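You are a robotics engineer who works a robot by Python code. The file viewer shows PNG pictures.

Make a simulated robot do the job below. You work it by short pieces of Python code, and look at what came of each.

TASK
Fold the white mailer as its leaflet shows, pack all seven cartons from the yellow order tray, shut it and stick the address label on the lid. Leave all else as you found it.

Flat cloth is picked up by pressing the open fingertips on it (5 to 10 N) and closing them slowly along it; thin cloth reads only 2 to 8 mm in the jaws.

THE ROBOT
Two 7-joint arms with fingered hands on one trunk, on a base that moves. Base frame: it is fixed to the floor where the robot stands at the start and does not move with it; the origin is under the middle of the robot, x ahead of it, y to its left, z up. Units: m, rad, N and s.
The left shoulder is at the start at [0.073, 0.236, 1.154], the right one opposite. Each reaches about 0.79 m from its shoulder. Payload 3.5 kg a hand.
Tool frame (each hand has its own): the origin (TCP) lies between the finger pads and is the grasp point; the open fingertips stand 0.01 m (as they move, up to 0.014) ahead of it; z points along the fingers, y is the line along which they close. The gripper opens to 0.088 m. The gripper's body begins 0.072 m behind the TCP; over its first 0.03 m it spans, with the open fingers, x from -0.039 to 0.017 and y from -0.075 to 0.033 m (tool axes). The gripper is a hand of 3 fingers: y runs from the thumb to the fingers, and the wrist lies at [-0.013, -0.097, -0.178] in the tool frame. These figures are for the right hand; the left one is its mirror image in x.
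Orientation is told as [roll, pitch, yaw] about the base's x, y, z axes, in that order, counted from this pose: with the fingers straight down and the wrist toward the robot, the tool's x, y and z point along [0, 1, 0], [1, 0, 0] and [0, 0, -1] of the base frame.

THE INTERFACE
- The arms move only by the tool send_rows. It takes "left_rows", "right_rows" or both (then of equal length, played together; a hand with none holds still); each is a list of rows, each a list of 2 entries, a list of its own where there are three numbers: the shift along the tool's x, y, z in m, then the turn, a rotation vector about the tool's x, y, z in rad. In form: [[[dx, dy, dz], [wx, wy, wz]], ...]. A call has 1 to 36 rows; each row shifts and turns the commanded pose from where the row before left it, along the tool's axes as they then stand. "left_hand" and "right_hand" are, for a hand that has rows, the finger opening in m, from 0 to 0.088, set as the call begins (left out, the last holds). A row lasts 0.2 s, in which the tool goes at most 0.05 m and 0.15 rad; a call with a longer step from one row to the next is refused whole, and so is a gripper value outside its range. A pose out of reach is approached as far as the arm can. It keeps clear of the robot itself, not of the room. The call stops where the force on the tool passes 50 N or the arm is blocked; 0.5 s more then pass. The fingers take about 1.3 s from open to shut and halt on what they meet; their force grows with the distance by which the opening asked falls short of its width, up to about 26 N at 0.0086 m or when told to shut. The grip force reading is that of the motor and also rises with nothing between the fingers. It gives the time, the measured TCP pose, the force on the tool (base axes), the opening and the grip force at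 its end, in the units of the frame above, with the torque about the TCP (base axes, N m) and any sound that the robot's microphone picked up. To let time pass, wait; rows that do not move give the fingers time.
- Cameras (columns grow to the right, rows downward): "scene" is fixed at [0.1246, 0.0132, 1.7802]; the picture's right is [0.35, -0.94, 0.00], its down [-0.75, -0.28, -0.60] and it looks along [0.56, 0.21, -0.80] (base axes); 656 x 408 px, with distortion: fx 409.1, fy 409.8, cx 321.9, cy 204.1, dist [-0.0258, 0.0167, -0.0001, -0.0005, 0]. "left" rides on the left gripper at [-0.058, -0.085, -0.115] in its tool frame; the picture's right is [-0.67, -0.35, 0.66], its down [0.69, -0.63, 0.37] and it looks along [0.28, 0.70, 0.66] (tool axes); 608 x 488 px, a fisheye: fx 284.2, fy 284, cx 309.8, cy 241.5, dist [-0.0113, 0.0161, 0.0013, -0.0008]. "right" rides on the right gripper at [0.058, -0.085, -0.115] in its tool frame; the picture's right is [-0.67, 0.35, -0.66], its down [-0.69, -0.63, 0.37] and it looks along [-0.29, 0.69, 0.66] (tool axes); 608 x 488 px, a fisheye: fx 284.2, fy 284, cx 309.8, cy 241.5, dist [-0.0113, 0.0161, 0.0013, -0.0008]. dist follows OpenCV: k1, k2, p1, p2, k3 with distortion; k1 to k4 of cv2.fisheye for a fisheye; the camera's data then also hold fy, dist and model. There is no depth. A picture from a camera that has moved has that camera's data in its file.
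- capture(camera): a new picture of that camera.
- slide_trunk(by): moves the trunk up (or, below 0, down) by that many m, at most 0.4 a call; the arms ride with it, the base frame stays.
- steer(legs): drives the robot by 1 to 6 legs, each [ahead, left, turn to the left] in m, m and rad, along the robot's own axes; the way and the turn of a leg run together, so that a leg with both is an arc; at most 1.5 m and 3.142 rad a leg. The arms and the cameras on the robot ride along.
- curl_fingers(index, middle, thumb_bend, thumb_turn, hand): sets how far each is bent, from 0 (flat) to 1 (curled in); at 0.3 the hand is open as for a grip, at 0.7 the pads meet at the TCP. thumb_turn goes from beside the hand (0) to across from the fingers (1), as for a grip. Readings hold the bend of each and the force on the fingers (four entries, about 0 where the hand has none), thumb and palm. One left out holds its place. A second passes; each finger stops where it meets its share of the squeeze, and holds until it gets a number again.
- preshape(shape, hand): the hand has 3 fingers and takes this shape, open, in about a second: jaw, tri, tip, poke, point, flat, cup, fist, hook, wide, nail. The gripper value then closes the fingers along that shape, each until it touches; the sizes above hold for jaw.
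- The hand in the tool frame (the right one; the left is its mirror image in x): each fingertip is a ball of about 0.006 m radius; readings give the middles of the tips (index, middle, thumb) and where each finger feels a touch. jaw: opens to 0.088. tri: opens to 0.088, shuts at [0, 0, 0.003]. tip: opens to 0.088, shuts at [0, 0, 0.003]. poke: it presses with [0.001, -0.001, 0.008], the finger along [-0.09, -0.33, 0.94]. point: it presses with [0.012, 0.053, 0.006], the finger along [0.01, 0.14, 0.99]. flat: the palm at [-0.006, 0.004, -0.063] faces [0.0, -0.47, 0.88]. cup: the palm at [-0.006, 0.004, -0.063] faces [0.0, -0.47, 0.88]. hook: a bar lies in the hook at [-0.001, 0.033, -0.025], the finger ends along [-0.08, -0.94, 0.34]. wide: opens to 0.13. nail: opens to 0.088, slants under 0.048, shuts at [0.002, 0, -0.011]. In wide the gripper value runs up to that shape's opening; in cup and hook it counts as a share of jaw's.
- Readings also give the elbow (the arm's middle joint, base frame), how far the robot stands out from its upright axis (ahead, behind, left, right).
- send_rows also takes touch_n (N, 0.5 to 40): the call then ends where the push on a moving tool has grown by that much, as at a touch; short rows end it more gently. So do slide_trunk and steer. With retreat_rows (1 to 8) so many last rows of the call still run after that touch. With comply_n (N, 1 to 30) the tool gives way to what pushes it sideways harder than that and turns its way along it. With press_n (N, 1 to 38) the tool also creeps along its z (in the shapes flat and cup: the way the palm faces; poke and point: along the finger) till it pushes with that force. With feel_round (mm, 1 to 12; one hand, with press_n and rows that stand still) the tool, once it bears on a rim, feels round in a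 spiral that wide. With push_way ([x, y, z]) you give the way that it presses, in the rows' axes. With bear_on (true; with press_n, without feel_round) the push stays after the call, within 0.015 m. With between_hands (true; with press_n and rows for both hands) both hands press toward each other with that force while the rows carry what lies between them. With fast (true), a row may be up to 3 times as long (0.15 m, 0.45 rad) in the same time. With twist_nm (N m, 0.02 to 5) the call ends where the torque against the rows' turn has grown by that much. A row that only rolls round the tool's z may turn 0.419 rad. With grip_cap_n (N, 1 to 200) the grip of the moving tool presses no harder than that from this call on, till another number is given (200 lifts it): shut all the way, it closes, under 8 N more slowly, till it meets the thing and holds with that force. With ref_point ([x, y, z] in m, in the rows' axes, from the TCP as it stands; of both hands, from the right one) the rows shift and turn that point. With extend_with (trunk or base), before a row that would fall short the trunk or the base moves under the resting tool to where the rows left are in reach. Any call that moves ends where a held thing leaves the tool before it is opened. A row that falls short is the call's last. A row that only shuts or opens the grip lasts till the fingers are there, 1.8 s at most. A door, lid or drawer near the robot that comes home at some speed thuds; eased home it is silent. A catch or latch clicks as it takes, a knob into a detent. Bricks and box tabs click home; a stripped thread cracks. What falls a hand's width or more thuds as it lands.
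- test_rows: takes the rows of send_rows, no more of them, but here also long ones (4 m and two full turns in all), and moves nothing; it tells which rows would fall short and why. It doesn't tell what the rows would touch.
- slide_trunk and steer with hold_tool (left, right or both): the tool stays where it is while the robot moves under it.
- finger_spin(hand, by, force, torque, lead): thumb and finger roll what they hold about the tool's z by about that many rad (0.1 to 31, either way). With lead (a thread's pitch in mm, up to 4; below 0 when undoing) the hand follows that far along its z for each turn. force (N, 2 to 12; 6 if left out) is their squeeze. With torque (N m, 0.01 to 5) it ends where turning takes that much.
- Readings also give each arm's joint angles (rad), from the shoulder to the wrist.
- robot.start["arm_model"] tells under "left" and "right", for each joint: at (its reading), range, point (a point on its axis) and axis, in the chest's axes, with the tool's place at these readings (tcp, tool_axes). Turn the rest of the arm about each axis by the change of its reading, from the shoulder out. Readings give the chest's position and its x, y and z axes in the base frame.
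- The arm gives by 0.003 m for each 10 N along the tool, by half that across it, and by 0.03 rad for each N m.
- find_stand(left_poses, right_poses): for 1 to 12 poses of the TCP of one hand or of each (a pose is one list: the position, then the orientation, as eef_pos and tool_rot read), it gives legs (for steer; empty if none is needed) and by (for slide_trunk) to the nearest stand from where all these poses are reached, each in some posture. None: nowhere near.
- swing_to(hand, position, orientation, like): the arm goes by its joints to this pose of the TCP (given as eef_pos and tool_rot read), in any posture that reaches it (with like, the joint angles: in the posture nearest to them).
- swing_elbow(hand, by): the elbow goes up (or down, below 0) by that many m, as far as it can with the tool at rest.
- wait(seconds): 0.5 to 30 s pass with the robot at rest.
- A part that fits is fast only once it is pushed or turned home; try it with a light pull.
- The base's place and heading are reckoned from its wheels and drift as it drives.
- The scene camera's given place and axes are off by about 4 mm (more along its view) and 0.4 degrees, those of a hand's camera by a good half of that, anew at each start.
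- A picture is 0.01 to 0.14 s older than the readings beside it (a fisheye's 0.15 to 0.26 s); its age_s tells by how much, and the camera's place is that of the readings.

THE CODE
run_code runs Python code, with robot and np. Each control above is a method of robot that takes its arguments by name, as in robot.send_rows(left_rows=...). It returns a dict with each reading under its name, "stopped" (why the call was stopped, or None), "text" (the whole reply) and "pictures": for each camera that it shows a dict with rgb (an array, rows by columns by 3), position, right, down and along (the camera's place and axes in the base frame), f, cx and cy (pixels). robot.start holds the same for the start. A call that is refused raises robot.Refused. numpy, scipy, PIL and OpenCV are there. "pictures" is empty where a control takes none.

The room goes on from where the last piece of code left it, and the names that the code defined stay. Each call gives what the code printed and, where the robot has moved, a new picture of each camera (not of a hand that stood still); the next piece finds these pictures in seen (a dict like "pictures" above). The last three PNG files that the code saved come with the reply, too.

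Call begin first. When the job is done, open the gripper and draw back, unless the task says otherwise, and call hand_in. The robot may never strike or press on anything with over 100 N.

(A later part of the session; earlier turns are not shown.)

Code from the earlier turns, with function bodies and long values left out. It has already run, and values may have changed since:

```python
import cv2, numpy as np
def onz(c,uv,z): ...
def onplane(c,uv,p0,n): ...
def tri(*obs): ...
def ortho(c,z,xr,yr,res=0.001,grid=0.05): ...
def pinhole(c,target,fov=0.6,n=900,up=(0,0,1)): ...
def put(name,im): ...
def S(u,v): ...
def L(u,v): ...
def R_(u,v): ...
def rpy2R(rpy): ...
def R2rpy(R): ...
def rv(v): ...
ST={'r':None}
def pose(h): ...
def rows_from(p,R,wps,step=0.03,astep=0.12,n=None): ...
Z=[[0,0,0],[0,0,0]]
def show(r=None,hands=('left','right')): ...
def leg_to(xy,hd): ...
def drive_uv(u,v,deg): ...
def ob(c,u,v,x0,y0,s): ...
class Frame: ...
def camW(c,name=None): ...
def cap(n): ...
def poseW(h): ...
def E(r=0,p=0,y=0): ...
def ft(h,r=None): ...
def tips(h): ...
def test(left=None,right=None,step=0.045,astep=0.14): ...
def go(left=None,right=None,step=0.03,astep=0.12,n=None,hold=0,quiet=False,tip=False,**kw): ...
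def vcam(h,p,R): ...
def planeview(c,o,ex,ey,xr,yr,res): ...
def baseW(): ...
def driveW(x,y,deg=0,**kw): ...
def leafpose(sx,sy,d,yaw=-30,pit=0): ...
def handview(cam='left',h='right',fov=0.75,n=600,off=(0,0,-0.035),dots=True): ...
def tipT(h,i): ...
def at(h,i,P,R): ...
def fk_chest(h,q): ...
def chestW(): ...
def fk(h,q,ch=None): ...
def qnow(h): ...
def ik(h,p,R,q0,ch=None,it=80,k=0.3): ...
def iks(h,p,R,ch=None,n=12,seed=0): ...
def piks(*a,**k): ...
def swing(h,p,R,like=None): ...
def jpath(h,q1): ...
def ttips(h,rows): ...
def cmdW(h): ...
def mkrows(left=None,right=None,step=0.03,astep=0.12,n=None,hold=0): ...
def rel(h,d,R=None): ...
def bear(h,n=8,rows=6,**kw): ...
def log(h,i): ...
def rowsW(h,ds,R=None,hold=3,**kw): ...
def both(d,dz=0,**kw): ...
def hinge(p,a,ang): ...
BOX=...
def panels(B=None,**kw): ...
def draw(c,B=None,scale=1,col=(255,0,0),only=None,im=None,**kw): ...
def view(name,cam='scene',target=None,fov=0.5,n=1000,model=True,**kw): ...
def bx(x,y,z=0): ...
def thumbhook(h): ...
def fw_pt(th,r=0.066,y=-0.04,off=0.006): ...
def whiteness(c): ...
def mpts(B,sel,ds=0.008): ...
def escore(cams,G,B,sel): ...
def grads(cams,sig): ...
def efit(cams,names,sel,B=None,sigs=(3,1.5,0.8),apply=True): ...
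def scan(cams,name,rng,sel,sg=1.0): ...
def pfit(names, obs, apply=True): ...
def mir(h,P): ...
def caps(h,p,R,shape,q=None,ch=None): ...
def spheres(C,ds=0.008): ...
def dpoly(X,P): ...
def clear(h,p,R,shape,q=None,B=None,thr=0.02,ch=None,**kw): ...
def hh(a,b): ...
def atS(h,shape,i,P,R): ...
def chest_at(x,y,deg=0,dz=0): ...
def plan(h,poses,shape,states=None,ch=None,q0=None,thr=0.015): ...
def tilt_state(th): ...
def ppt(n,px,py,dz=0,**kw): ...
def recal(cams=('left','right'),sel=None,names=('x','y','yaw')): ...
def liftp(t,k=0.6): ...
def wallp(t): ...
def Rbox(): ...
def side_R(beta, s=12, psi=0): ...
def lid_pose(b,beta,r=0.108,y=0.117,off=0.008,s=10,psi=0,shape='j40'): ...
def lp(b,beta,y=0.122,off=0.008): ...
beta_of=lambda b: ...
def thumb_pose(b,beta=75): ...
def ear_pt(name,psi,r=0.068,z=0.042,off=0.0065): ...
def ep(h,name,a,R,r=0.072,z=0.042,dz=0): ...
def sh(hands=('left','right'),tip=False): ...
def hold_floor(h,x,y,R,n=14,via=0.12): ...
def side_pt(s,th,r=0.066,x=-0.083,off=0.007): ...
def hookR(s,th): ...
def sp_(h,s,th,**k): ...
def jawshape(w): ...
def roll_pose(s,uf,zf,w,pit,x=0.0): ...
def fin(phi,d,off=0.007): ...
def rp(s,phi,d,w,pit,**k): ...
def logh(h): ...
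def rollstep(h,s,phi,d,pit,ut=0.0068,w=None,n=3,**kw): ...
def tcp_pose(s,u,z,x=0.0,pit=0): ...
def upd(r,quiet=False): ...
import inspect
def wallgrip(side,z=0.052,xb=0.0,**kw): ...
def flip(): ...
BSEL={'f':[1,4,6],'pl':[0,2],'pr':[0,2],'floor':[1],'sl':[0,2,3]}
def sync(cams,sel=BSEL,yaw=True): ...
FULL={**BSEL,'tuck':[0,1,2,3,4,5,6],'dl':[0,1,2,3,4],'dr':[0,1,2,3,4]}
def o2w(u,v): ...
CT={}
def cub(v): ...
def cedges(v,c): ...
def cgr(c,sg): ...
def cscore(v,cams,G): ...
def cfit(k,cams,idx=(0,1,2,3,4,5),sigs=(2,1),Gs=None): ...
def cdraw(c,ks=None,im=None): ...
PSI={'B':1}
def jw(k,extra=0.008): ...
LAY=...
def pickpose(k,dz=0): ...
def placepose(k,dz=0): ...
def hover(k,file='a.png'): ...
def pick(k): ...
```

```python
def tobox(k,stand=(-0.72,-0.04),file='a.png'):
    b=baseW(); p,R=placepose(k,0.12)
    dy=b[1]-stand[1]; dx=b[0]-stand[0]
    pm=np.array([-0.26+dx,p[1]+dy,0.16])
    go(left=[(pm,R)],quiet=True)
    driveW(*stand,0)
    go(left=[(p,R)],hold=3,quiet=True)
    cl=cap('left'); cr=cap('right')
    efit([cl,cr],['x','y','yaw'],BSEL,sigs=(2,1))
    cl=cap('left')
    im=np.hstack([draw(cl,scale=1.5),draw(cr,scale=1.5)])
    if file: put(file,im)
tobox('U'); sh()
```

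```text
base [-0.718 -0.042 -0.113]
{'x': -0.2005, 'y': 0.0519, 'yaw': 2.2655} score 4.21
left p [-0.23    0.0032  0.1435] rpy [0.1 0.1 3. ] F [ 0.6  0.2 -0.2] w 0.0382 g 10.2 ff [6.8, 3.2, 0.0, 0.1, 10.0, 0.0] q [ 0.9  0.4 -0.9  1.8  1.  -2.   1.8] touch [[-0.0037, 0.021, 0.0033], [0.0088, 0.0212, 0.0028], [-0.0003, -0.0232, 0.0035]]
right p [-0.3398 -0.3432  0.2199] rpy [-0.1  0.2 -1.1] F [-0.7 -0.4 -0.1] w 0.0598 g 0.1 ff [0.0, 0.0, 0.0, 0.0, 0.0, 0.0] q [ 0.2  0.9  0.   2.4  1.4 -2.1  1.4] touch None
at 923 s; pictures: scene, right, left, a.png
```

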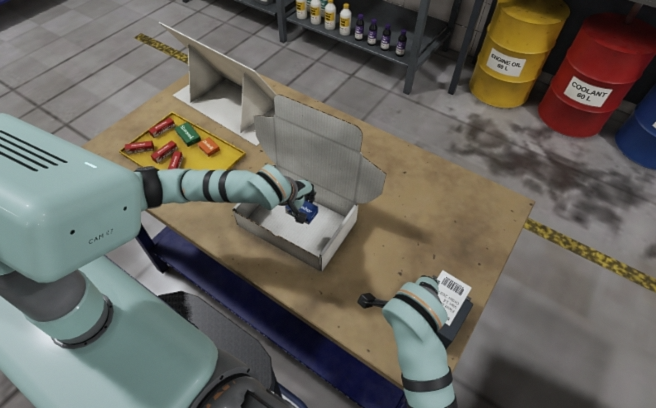

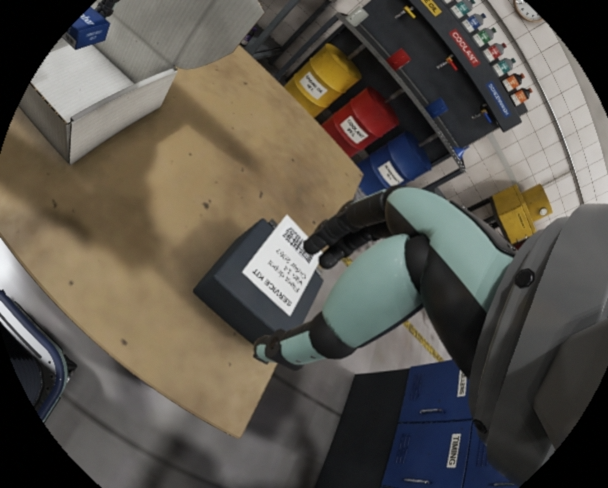

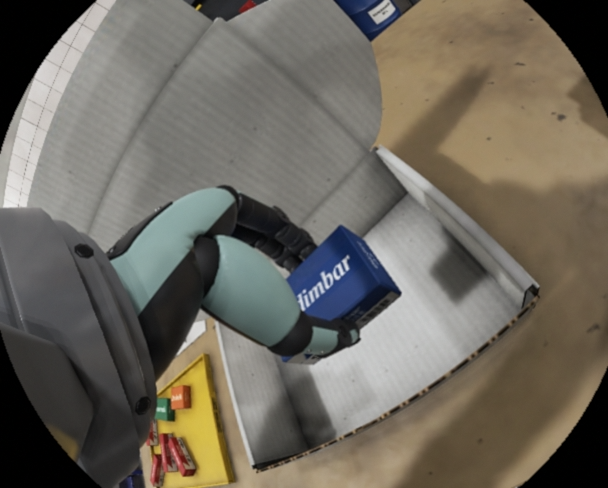

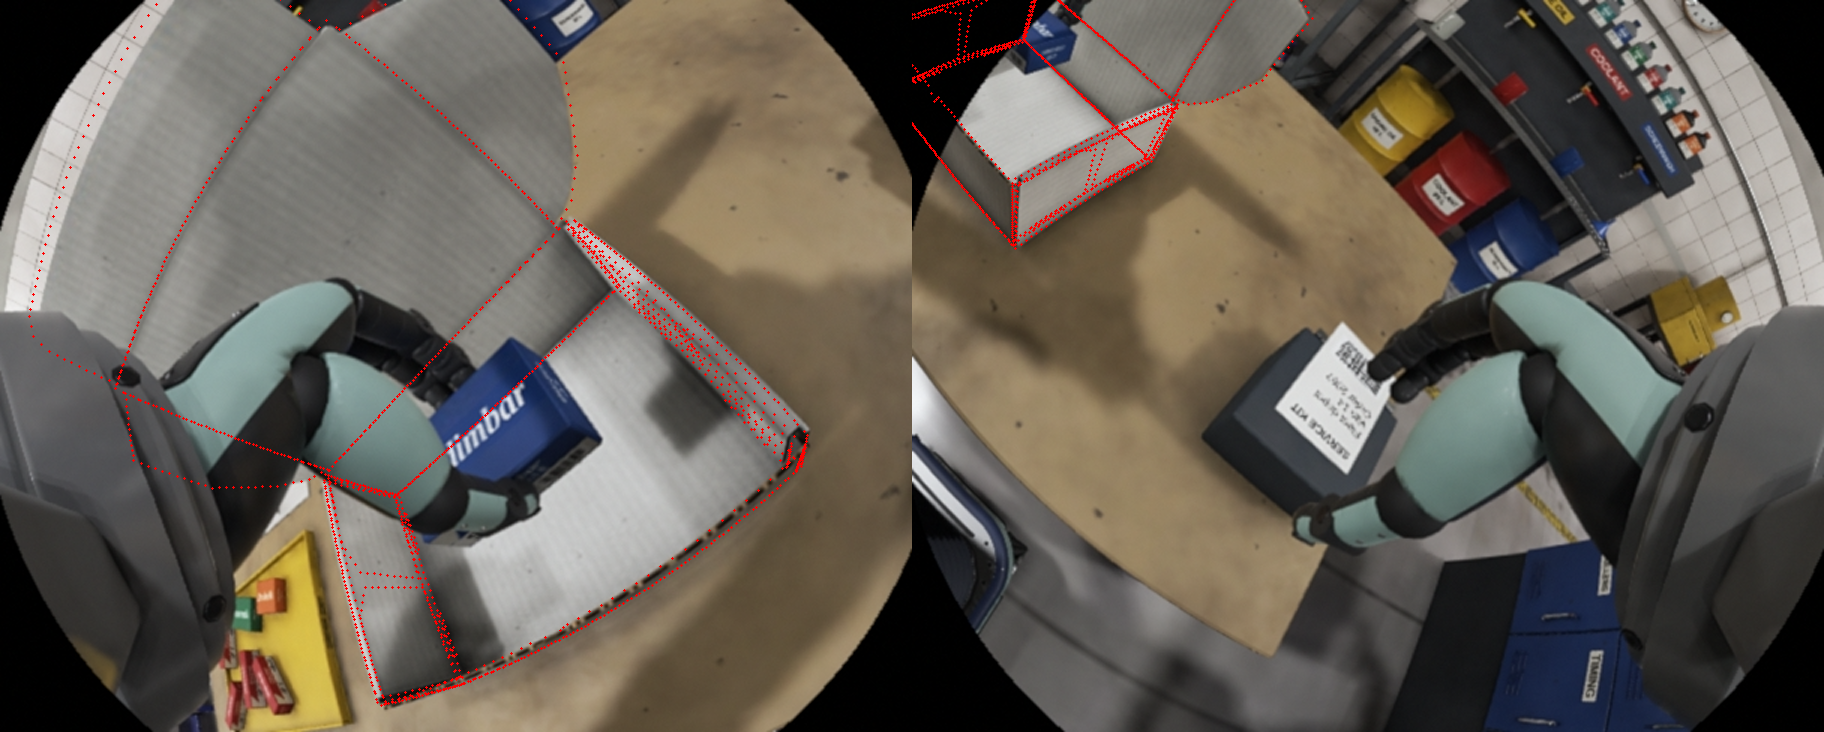

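```python
PL={}
def place(k,op=0.008):
    go(left=[placepose(k,0.09),placepose(k,0.03)],step=0.02,hold=1,quiet=True)
    r=go(left=[placepose(k,-0.003)],step=0.004,touch_n=2.5,quiet=True)
    dz=poseW('left')[0][2]-placepose(k)[0][2]; print('dz',round(dz,4)); sh(['left'])
    if dz>0.004: return False
    w=ST['r']['left_gripper_width']
    upd(robot.send_rows(left_rows=[Z]*5,left_hand=round(w+op,4))); sh(['left'])
    rowsW('left',[[0,0,0.005]]*4+[[0,0,0.022]]*5,hold=2)
    PL[k]=LAY[k]; return True
print(place('U',0.012))
```

```text
STOPPED: stopped in row 9 (left hand): the force on the tool changed by as much as was asked; the commanded pose now lies on the row's line, as far along as the tool got
dz -0.0004
left p [-0.23    0.0024  0.0221] rpy [0.2 0.1 2.5] F [-0.6 -0.1 -0.1] w 0.0386 g 9.7 ff [6.3, 3.7, 0.0, 0.0, 10.3, 0.1] q [ 0.8  0.4 -1.1  1.5  0.7 -1.6  1.7] touch [[-0.0047, 0.0216, 0.0031], [0.008, 0.0211, 0.0023], [0.0007, -0.0238, 0.0027]]
left p [-0.2301  0.0024  0.0221] rpy [0.2 0.1 2.5] F [0.9 0.6 0.3] w 0.0515 g 0.1 ff [0.0, 0.0, 0.0, 0.0, 0.0, 0.0] q [ 0.8  0.4 -1.1  1.5  0.7 -1.6  1.7] touch None
True
at 932 s; pictures: scene, left
```

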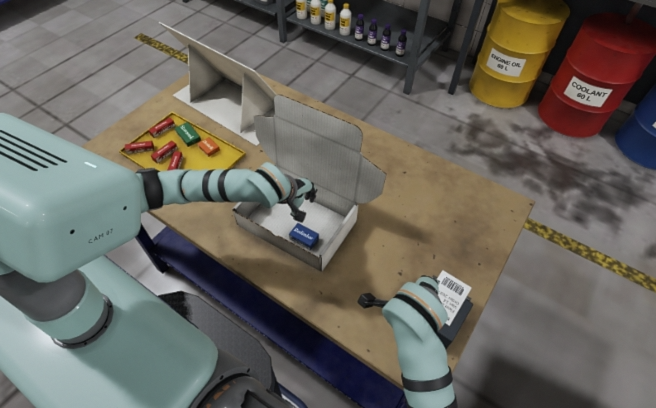

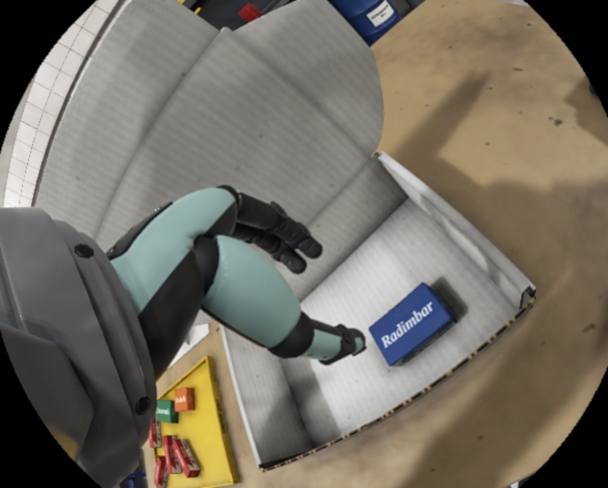

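```python
def totray(k,stand=(-0.72,0.3)):
    b=baseW(); p,R=pickpose(k,0.12)
    dy=b[1]-stand[1]; dx=b[0]-stand[0]
    pc,Rc=cmdW('left')
    go(left=[(np.array([-0.26,pc[1],0.16]),Rc),(np.array([-0.27+dx,p[1]+dy,0.16]),R)],quiet=True)
    driveW(*stand,0)
totray('G'); hover('G'); sh(['left'])
```

```text
base [-0.717  0.306 -0.457]
G [-0.1271  0.5565 72.867   0.0904  0.0489  0.0226  0.003 ] 2.82
shift [ 0.001  -0.0018  0.2213]
left p [-0.127   0.558   0.0764] rpy [ -0.2   0.1 -17.5] F [ 0.1 -0.2  0. ] w 0.0617 g 0.0 ff [0.0, 0.1, 0.0, 0.0, 0.1, 0.0] q [ 0.7  0.8 -0.7  1.3  1.2 -1.1  0.5] touch None
at 939 s; pictures: scene, right, left, a.png
```

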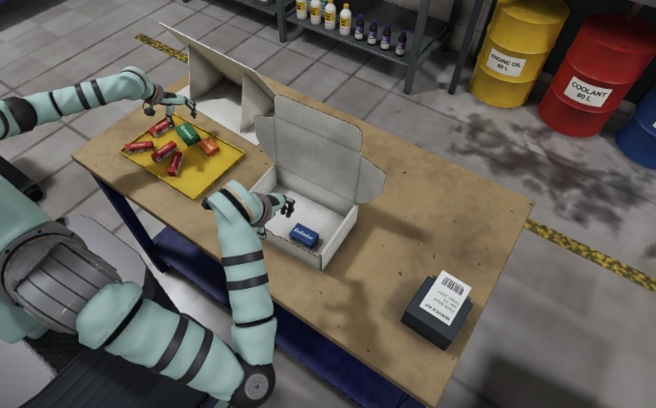

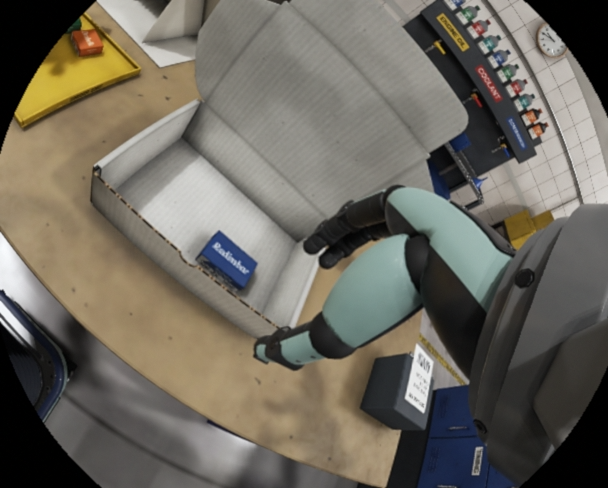

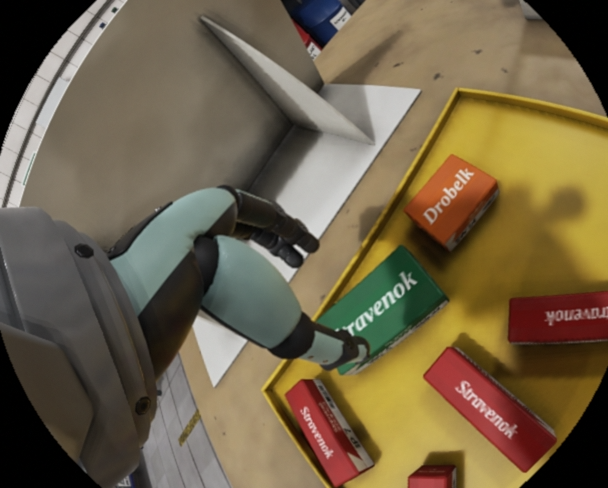

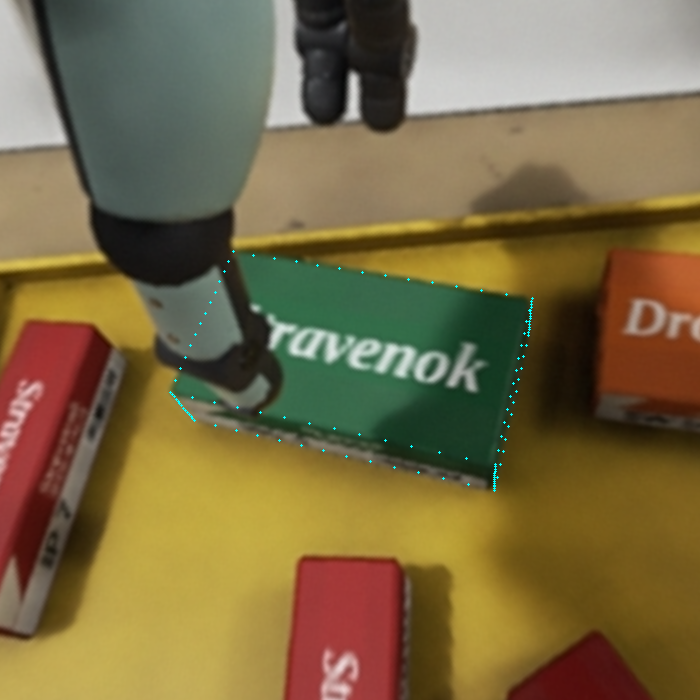

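```python
upd(robot.send_rows(left_rows=[Z]*3,left_hand=0.0565))
ok=pick('G'); print(ok)
if ok: tobox('G',stand=(-0.72,0.02))
```

```text
left p [-0.1276  0.5574  0.0157] rpy [ -0.3   0.2 -17. ] F [0.  0.2 0.8] w 0.044 g 9.6 ff [6.0, 3.3, 0.1, 0.0, 9.4, 0.0] q [ 0.7  0.7 -0.7  1.2  1.1 -0.9  0.4] touch [[-0.0058, 0.0229, 0.0032], [0.0095, 0.0237, 0.0032], [0.0, -0.0261, 0.0025]]
left p [-0.1286  0.5548  0.1448] rpy [ -0.3   0.2 -17. ] F [ 0.2 -0.1 -0.9] w 0.0438 g 9.7 ff [6.0, 3.3, 0.0, 0.1, 9.3, 0.0] q [ 0.8  0.8 -0.6  1.5  1.3 -1.2  0.6] touch [[-0.0059, 0.0242, 0.0029], [0.0091, 0.0239, 0.0035], [-0.0002, -0.0259, 0.003]]
mean F [-0.12, 0.16, -0.35]
True
base [-0.722  0.015 -0.056]
{'x': -0.2027, 'y': 0.0534, 'yaw': 2.7359} score 4.6
at 953 s; pictures: scene, right, left, a.png
```

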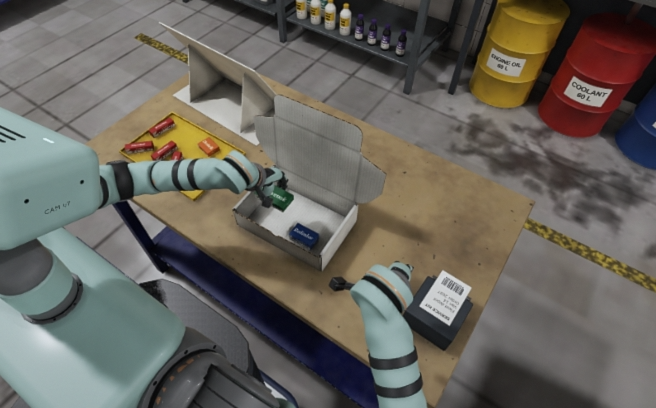

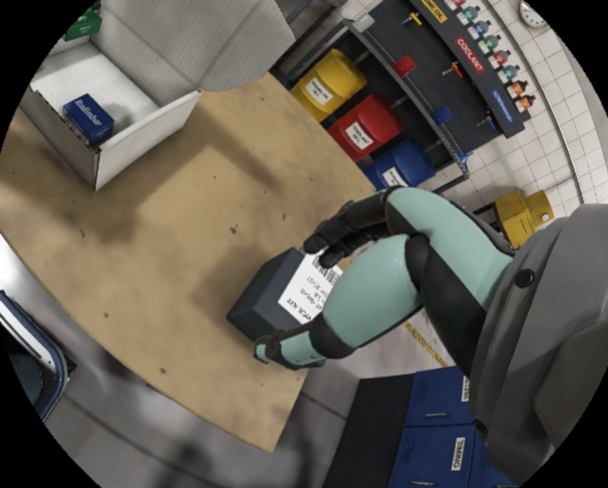

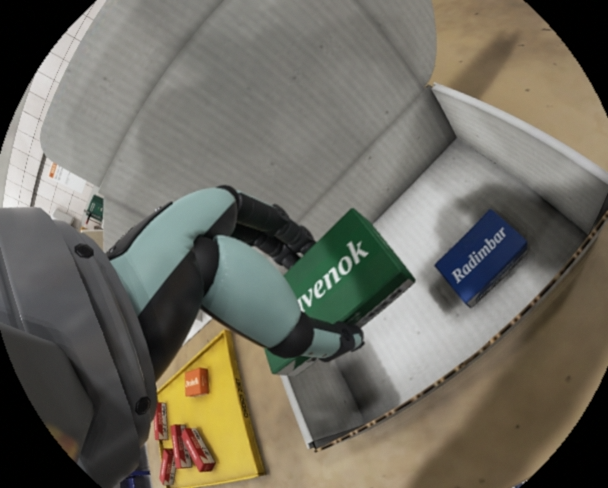

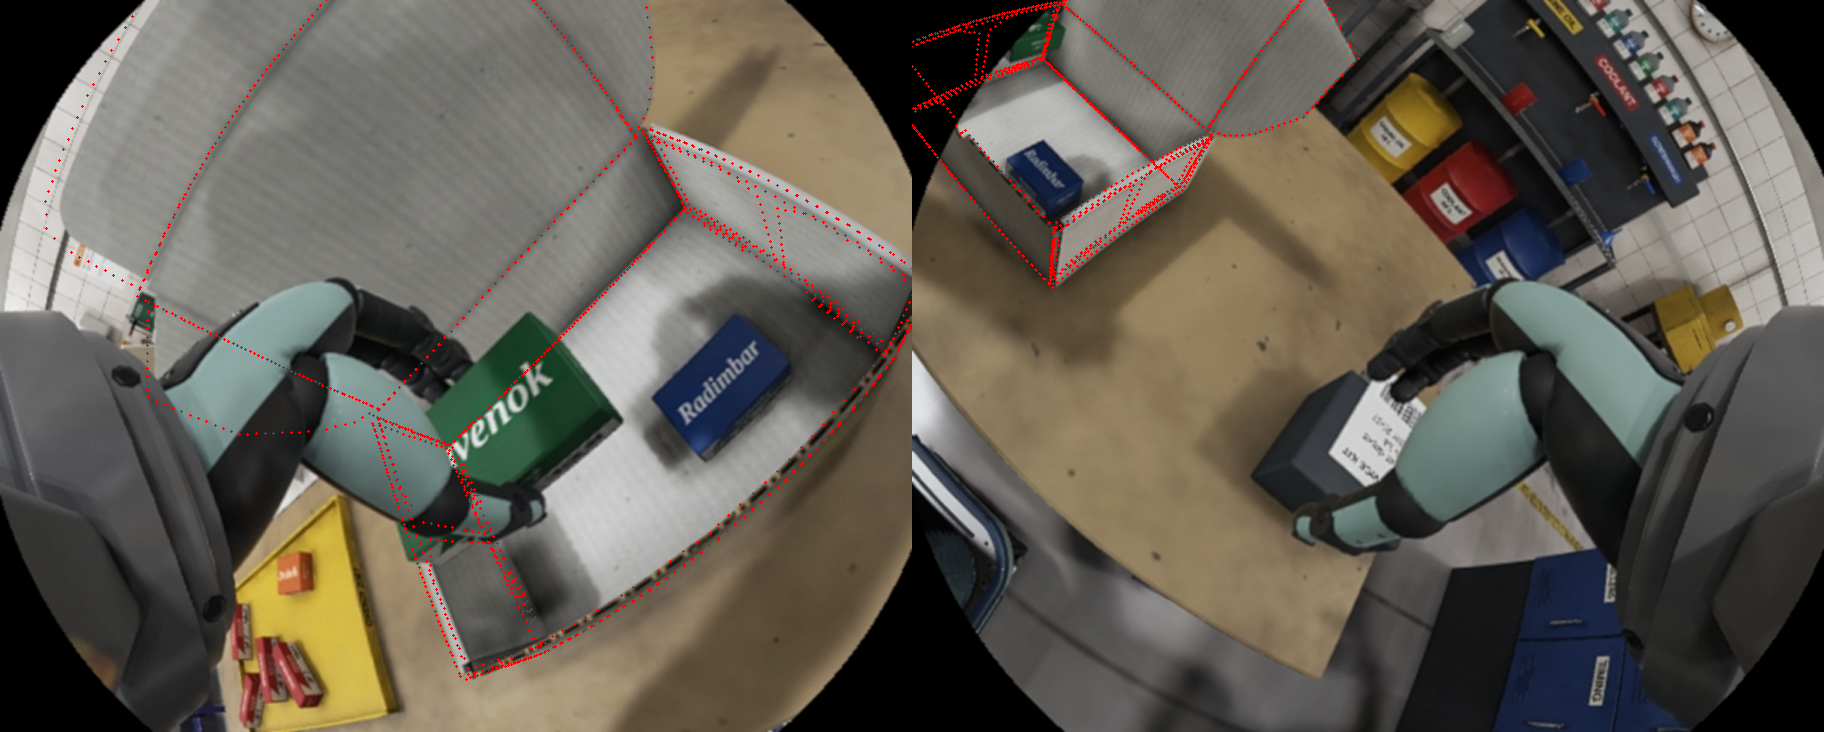

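```python
ok=place('G',0.011); print(ok)
if ok:
    put('b.png',cap('left')['rgb'])
    totray('O',stand=(-0.72,0.25)); hover('O'); sh(['left'])
```

```text
STOPPED: stopped in row 9 (left hand): the force on the tool changed by as much as was asked; the commanded pose now lies on the row's line, as far along as the tool got
dz -0.0011
left p [-0.2381  0.0922  0.015 ] rpy [-0.1  0.   2.4] F [0.1 0.2 0.1] w 0.0435 g 10.0 ff [6.2, 3.1, 0.1, 0.1, 9.8, 0.0] q [ 0.7  0.5 -1.   1.6  0.6 -1.5  1.7] touch [[-0.0054, 0.023, 0.0028], [0.0084, 0.0229, 0.003], [0.0003, -0.0258, 0.0026]]
left p [-0.2379  0.0923  0.0147] rpy [-0.1  0.   2.4] F [0.4 0.3 0.7] w 0.0544 g 0.1 ff [0.0, 0.0, 0.0, 0.1, 0.1, 0.1] q [ 0.7  0.5 -1.   1.6  0.6 -1.5  1.7] touch None
True
base [-0.713  0.253 -0.572]
O [-0.1273  0.4586 75.5518  0.0589  0.0436  0.0216  0.003 ] 2.93
shift [ 0.0036 -0.0032 -2.9585]
left p [-0.1296  0.4618  0.0741] rpy [ 11.9   0.1 -11.5] F [-0.7  0.1 -0.2] w 0.0544 g 0.0 ff [0.0, 0.0, 0.0, 0.0, 0.1, 0.1] q [ 0.8  0.6 -0.8  1.4  0.8 -1.3  0.9] touch None
at 967 s; pictures: scene, right, left, b.png, a.png
```

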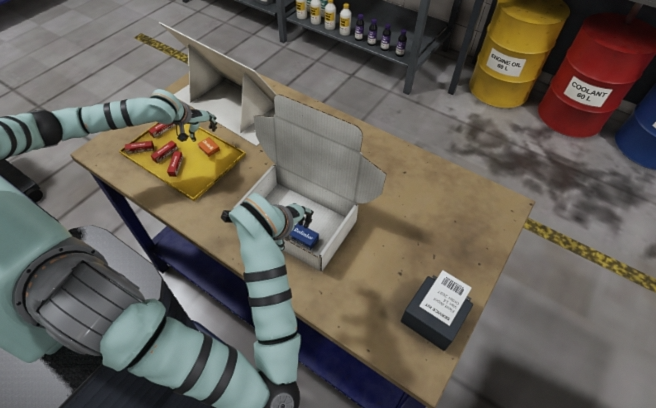

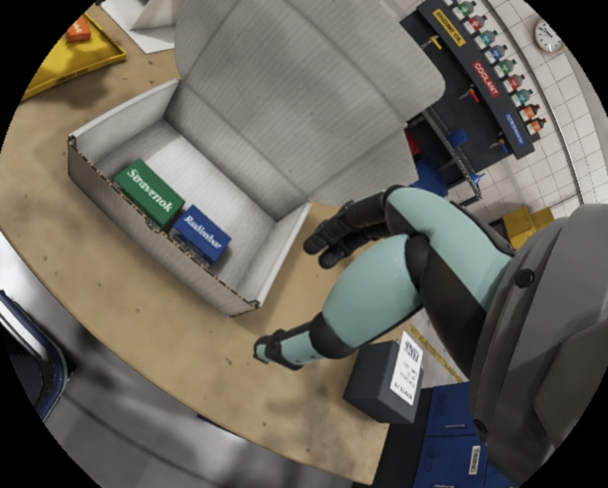

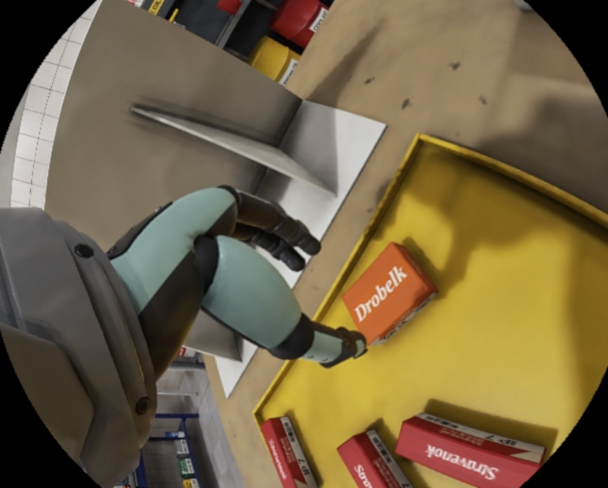

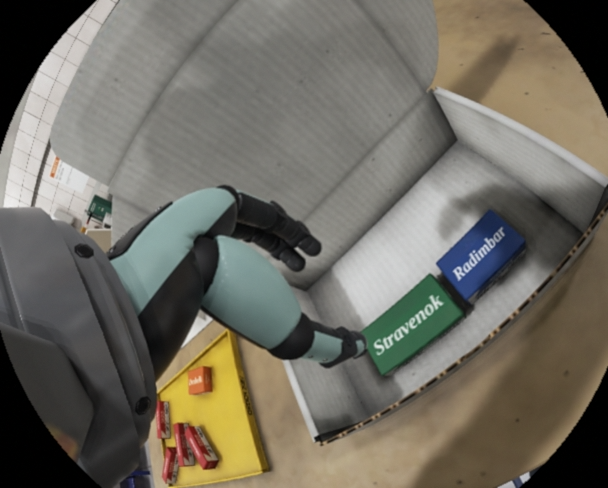

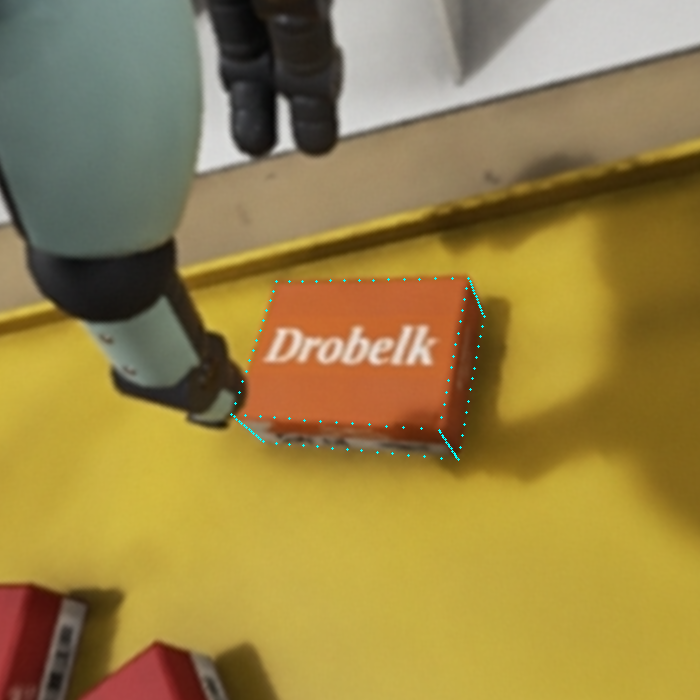

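```python
upd(robot.send_rows(left_rows=[Z]*3,left_hand=0.051))
ok=pick('O'); print(ok)
if ok:
    tobox('O',stand=(-0.69,-0.12)); test(left=[placepose('O')]); sh(['left'])
    print(clear('left',*placepose('O'),jw('O',0.004),thr=0.012))
```

```text
left p [-0.1276  0.4566  0.0153] rpy [ 12.1   0.  -14.3] F [ 1.2 -0.3  2.6] w 0.0394 g 10.1 ff [7.5, 4.2, 0.0, 0.0, 9.4, 0.0] q [ 0.7  0.6 -0.8  1.2  0.7 -1.1  0.8] touch [[-0.0059, 0.0236, 0.0044], [0.0091, 0.0217, 0.0031], [-0.0001, -0.0228, 0.0017]]
left p [-0.1288  0.4583  0.1448] rpy [ 12.1   0.1 -14.3] F [-0.4  0.7 -0.3] w 0.0396 g 6.9 ff [4.0, 2.8, 0.1, 0.0, 6.8, 0.0] q [ 0.9  0.7 -0.7  1.5  1.  -1.5  0.9] touch [[-0.005, 0.0229, 0.003], [0.0092, 0.0206, 0.0028], [-0.0005, -0.0226, 0.0033]]
mean F [-0.31, 0.14, -0.18]
True
base [-0.69  -0.126  0.402]
{'x': -0.2049, 'y': 0.0549, 'yaw': 2.632} score 2.01
every row is in reach
left p [-0.1575 -0.0248  0.1324] rpy [ 12.    0.2 -87. ] F [-0.8 -1.   0.2] w 0.04 g 7.1 ff [4.9, 3.3, 0.0, 0.0, 8.3, 0.0] q [ 0.9  0.7 -0.8  1.4  1.8 -1.2 -0.6] touch [[-0.0048, 0.0223, 0.0028], [0.0094, 0.0217, 0.0029], [0.0, -0.0231, 0.0015]]
{'index-floor': 4, 'middle-ir': 4, 'thumb-floor': 5, 'index-table': 5, 'middle-floor': 6, 'index-ir': 6, 'thumb-table': 6, 'middle-ebr': 7, 'middle-table': 7, 'index-ebr': 9, 'middle-sr': 11}
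at 982 s; pictures: scene, right, left, a.png
```

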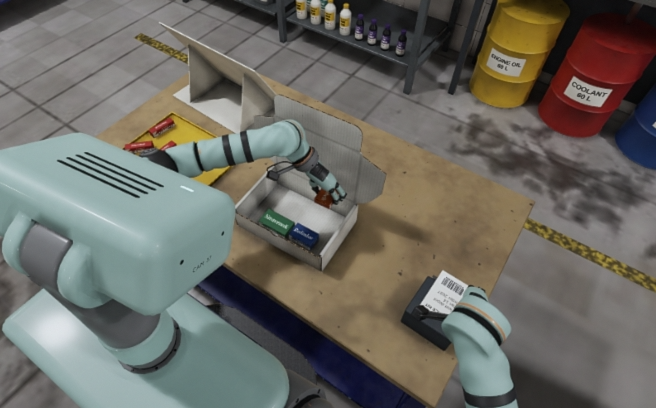

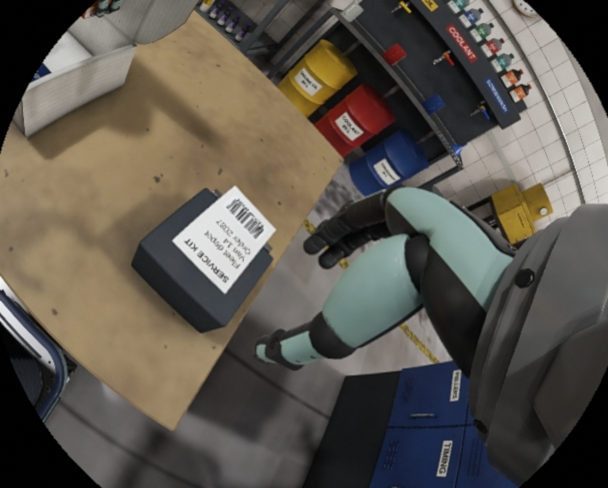

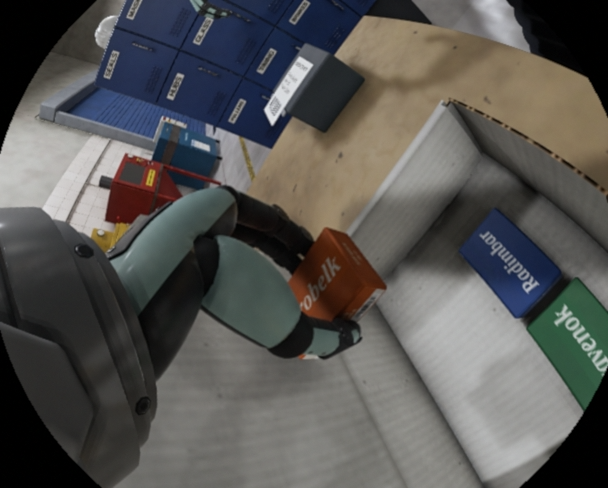

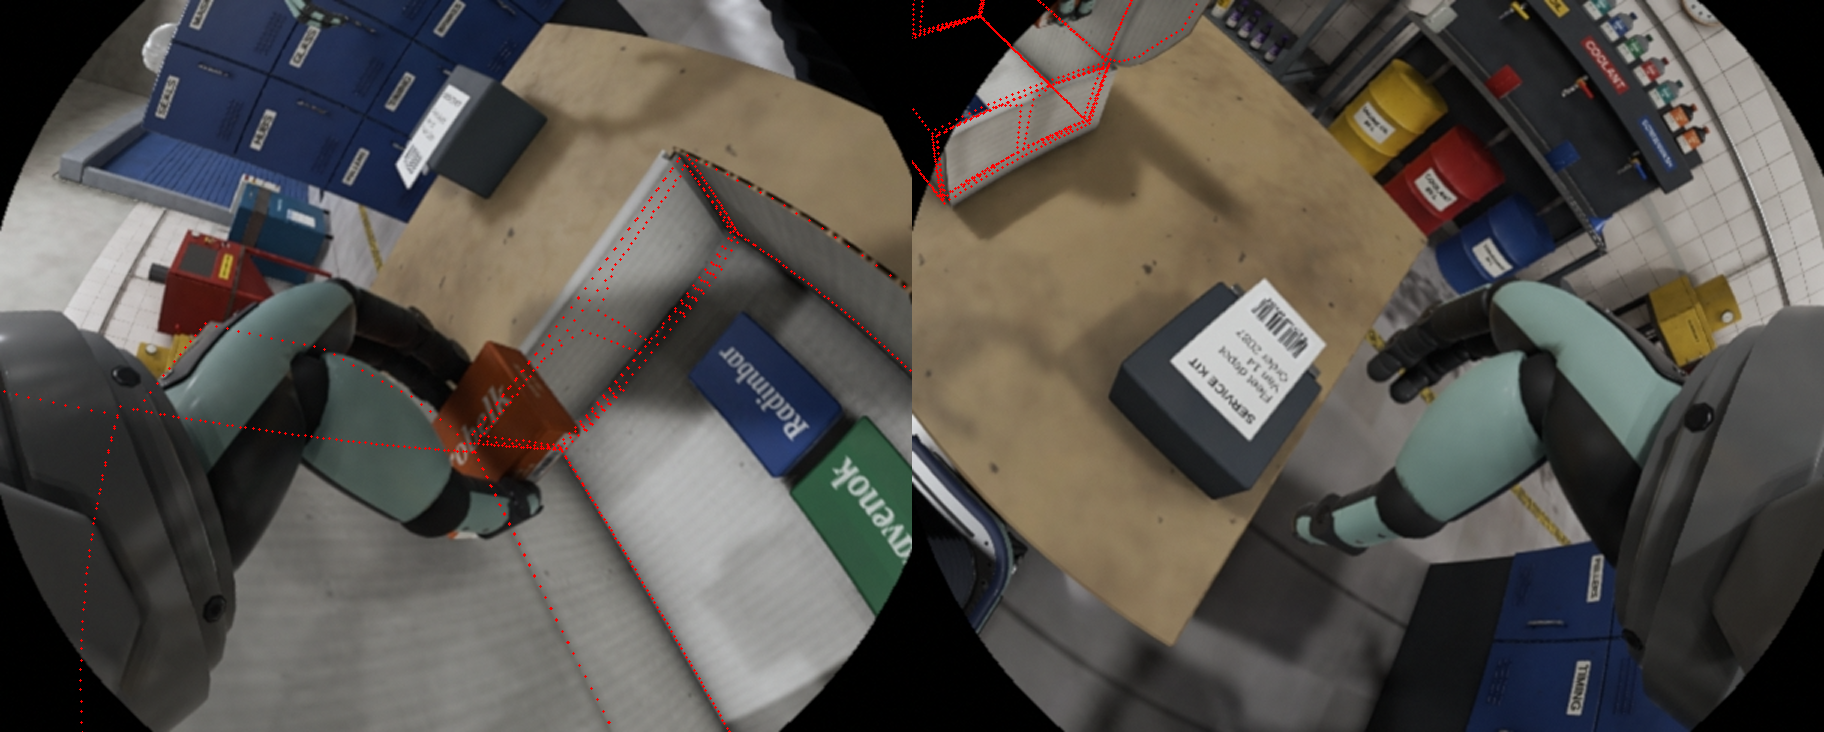

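```python
cl=cap('left')
BOX.update(x=-0.204,y=0.049,yaw=2.7)
efit([cl],['x','y'],{'f':[4,5,6],'pr':[0,2],'floor':[1,3]},sigs=(1.5,1))
put('a.png',draw(cl,scale=1.8))
print(place('O',0.008))
```

```text
{'x': -0.2044, 'y': 0.0467} score 1.51
STOPPED: stopped in row 9 (left hand): the force on the tool changed by as much as was asked; the commanded pose now lies on the row's line, as far along as the tool got
dz -0.0007
left p [-0.1586 -0.0334  0.0143] rpy [ 12.    0.1 -87. ] F [-1.1 -0.3  0.4] w 0.0395 g 8.0 ff [4.9, 4.0, 0.0, 0.0, 8.4, 0.1] q [ 0.8  0.5 -0.8  1.1  1.7 -1.1 -0.9] touch [[-0.0051, 0.0221, 0.0023], [0.0087, 0.0212, 0.0029], [-0.0007, -0.0239, 0.0018]]
left p [-0.1582 -0.0328  0.0139] rpy [ 12.    0.1 -87. ] F [0.5 2.3 1. ] w 0.0487 g 0.2 ff [1.1, 1.3, 0.0, 0.0, 0.0, 0.0] q [ 0.8  0.5 -0.8  1.1  1.7 -1.1 -0.9] touch [[-0.0079, 0.0315, 0.0095], [0.009, 0.0547, -0.0299], None]
True
at 991 s; pictures: scene, left, a.png
```

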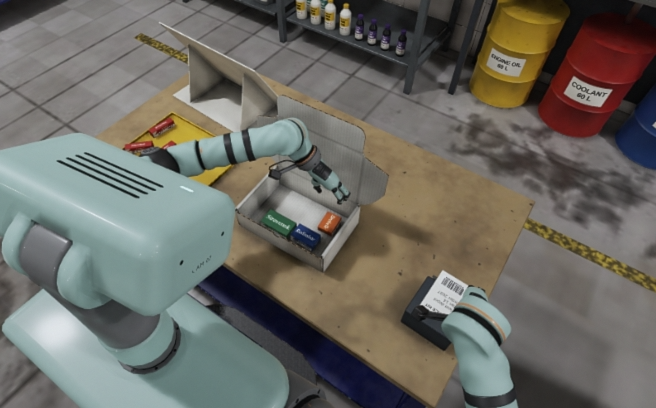

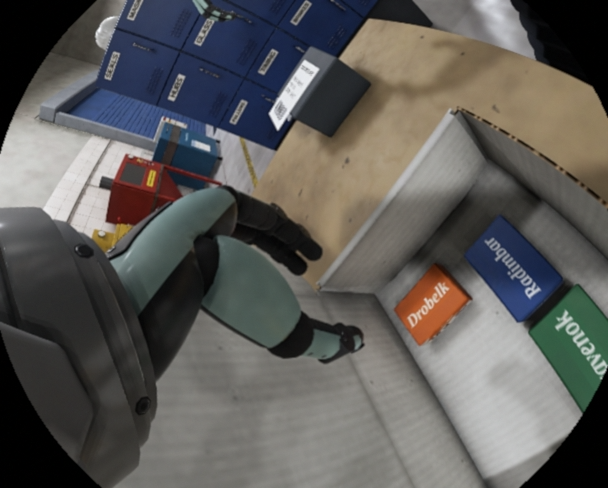

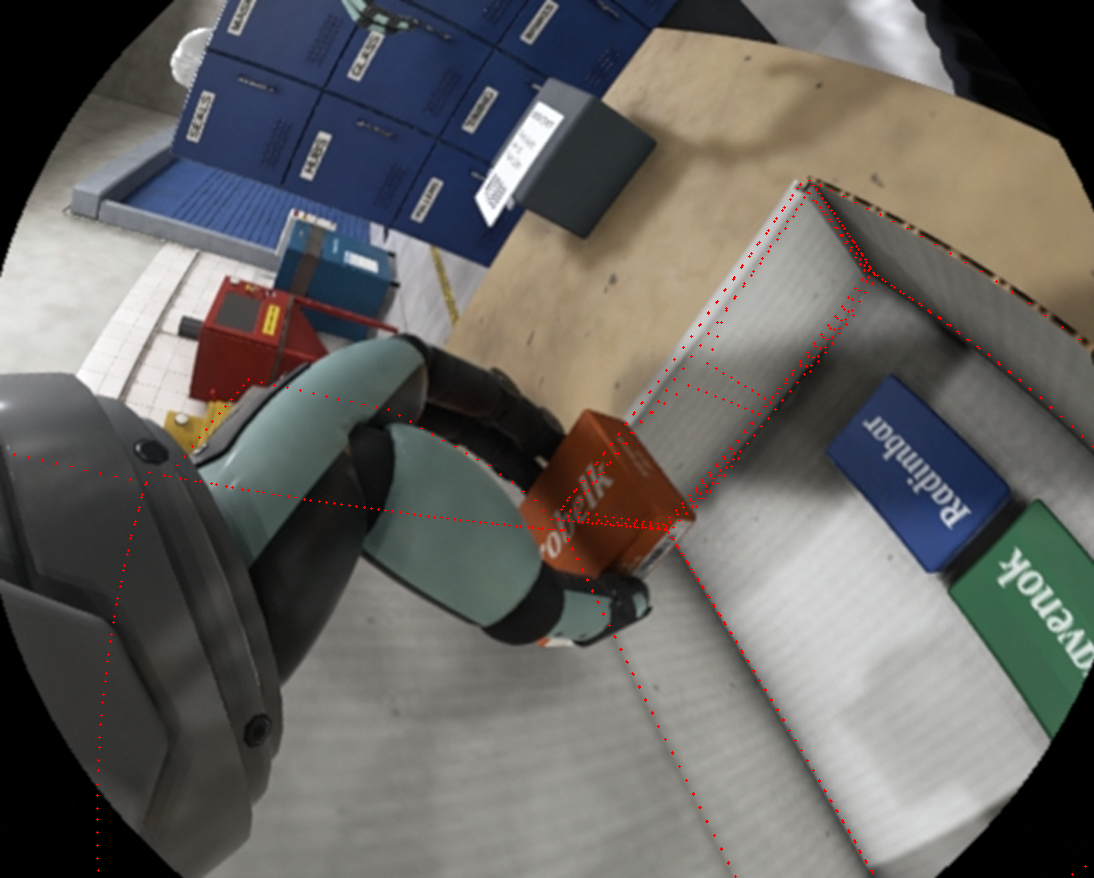

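```python
cl=cap('left'); cs=cap('scene')
efit([cs],['x','y','yaw'],FULL,apply=False)
BOX['y']-=0.004
efit([cl],['x','y','yaw'],{'f':[4,5,6],'pr':[0,2],'floor':[1,3],'b':[0,2]},sigs=(1.5,1))
def setplaced(k):
    xb,yb,psi,phi=LAY[k]; p=bx(xb,yb,0); CT[k][:3]=[p[0],p[1],psi+90+BOX['yaw']]
def inbox(k):
    d=Rbox().T@(np.array([*CT[k][:2],0])-bx(0,0,0)); return d[:2].round(4),round(CT[k][2]-BOX['yaw'],1)
for k in 'UGO':
    setplaced(k); cfit(k,[cl],idx=(0,1,2),sigs=(3,1.5)); print(k,inbox(k))
put('b.png',cdraw(pinhole(cl,bx(0,-0.04,0.02),1.3,800,up=(1,0,0)),'UGO',im=draw(pinhole(cl,bx(0,-0.04,0.02),1.3,800,up=(1,0,0)))))
totray('D',stand=(-0.72,0.28)); hover('D'); sh(['left'])
```

```text
{'x': -0.1988, 'y': 0.0472, 'yaw': 2.7131} score 2.84
{'x': -0.2039, 'y': 0.047, 'yaw': 1.5411} score 1.36
U [-0.2341  0.0022 92.6     0.0692  0.0444  0.029   0.003 ] 2.83
U (array([-0.0314, -0.044 ]), np.float64(91.1))
G [-0.2383  0.0825 90.7434  0.0904  0.0489  0.0226  0.003 ] 2.08
G (array([-0.0334,  0.0364]), np.float64(89.2))
O [-0.1588 -0.0359  6.1619  0.0589  0.0436  0.0216  0.003 ] 3.08
O (array([ 0.0429, -0.0841]), np.float64(4.6))
base [-0.722  0.285 -0.228]
D [-0.2402  0.4906 29.8893  0.0844  0.023   0.0268  0.003 ] 3.01
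shift [ 0.004  -0.0028 -0.2473]
left p [-0.2446  0.4934  0.0801] rpy [ 11.9   0.  -60.2] F [ 0.2  0.7 -0.2] w 0.0349 g 0.1 ff [0.1, 0.0, 0.0, 0.0, 0.0, 0.0] q [ 0.6  1.  -0.8  1.8  1.3 -1.  -0.1] touch None
at 997 s; pictures: scene, right, left, b.png, a.png
```

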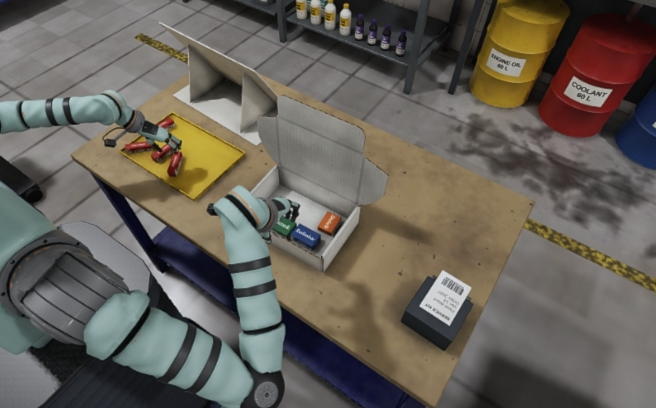

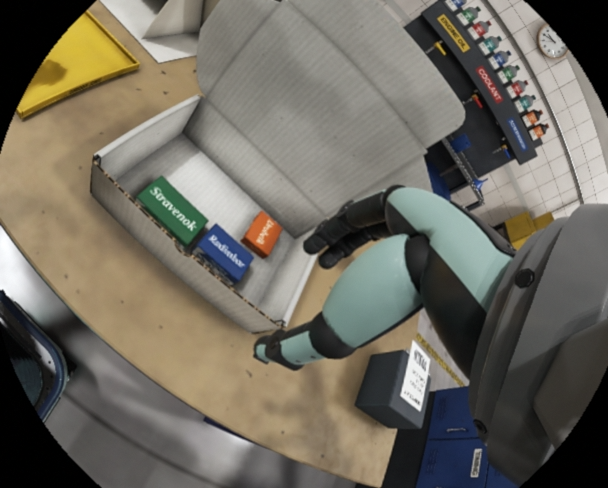

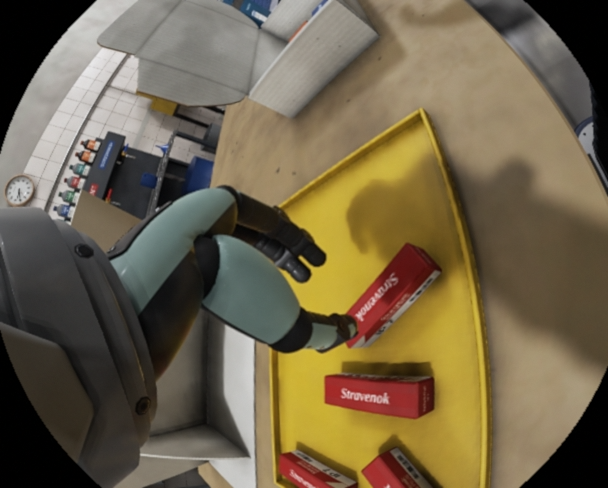

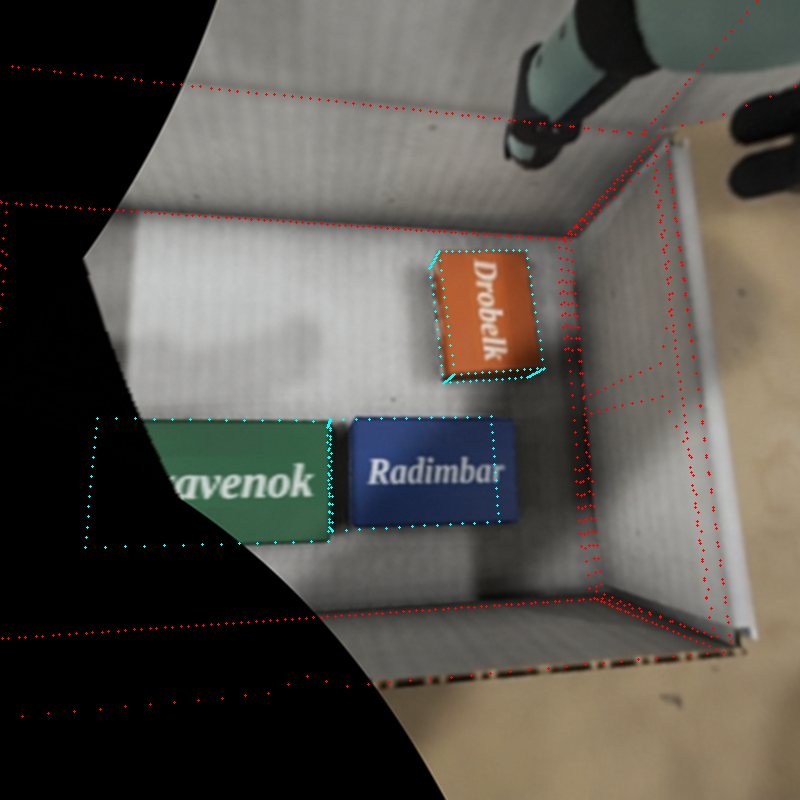

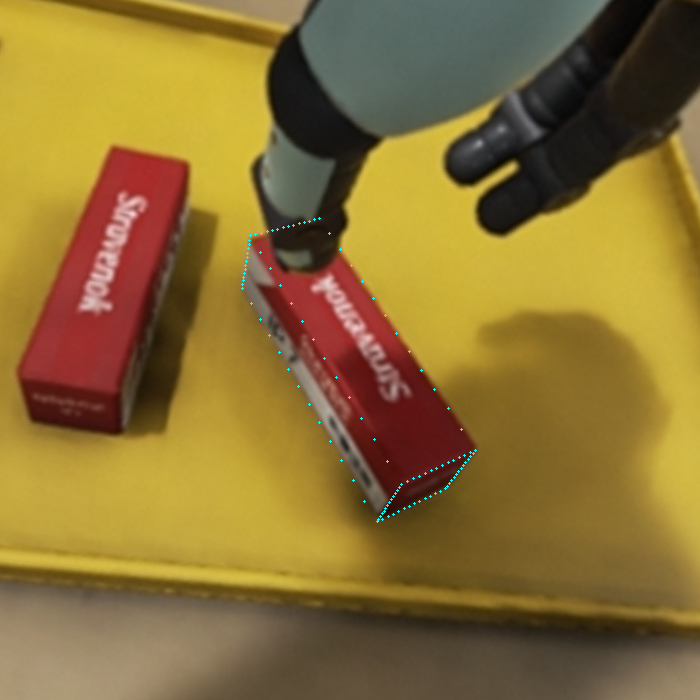

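```python
BOX.update(x=-0.204,y=0.041,yaw=2.0); CT['U'][1]=-0.005
def tobox2(k,refs,stand,file='a.png'):
    b=baseW(); p,R=placepose(k,0.11)
    dy=b[1]-stand[1]; dx=b[0]-stand[0]
    go(left=[(np.array([-0.26+dx,p[1]+dy,0.16]),R)],quiet=True)
    driveW(*stand,0)
    go(left=[(p,R)],hold=3,quiet=True)
    cl=cap('left'); D=[]
    for r_ in refs:
        v0=CT[r_].copy(); cfit(r_,[cl],idx=(0,1,2),sigs=(3,1.5)); D.append((CT[r_]-v0)[:2])
    d=np.mean(D,0); print('shift',np.round(D,4).tolist())
    BOX['x']+=d[0]; BOX['y']+=d[1]
    for j in PL:
        if j not in refs: CT[j][:2]+=d
    v=pinhole(cl,bx(0,LAY[k][1],0.02),1.4,800,up=(1,0,0)); sv=CT[k].copy(); setplaced(k)
    put(file,cdraw(v,list(PL)+[k],im=draw(v))); CT[k]=sv
ok=pick('D'); print(ok)
if ok: tobox2('D',['O'],(-0.69,-0.08)); test(left=[placepose('D')])
```

```text
left p [-0.2413  0.4903  0.0213] rpy [ 11.9   0.  -60.2] F [-0.4  0.5 -0.1] w 0.0209 g 9.8 ff [5.0, 4.0, 0.1, 0.0, 9.0, 0.0] q [ 0.5  0.9 -0.8  1.6  1.3 -0.9 -0.2] touch [[-0.005, 0.0119, 0.0028], [0.0089, 0.0123, 0.003], [0.0003, -0.012, 0.0015]]
left p [-0.2401  0.49    0.1516] rpy [ 11.9   0.  -60.2] F [ 0.3  0.1 -0.1] w 0.0209 g 10.2 ff [5.1, 3.9, 0.0, 0.0, 9.0, 0.0] q [ 0.7  1.1 -0.7  1.9  1.5 -1.1  0. ] touch [[-0.0053, 0.0121, 0.0029], [0.0092, 0.0117, 0.0029], [0.0003, -0.011, 0.0018]]
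mean F [-0.39, -0.07, -0.39]
True
base [-0.686 -0.088 -0.285]
O [-0.1561 -0.037   5.6144  0.0589  0.0436  0.0216  0.003 ] 2.63
shift [[0.0027, -0.0011]]
every row is in reach
at 1010 s; pictures: scene, right, left, a.png
```

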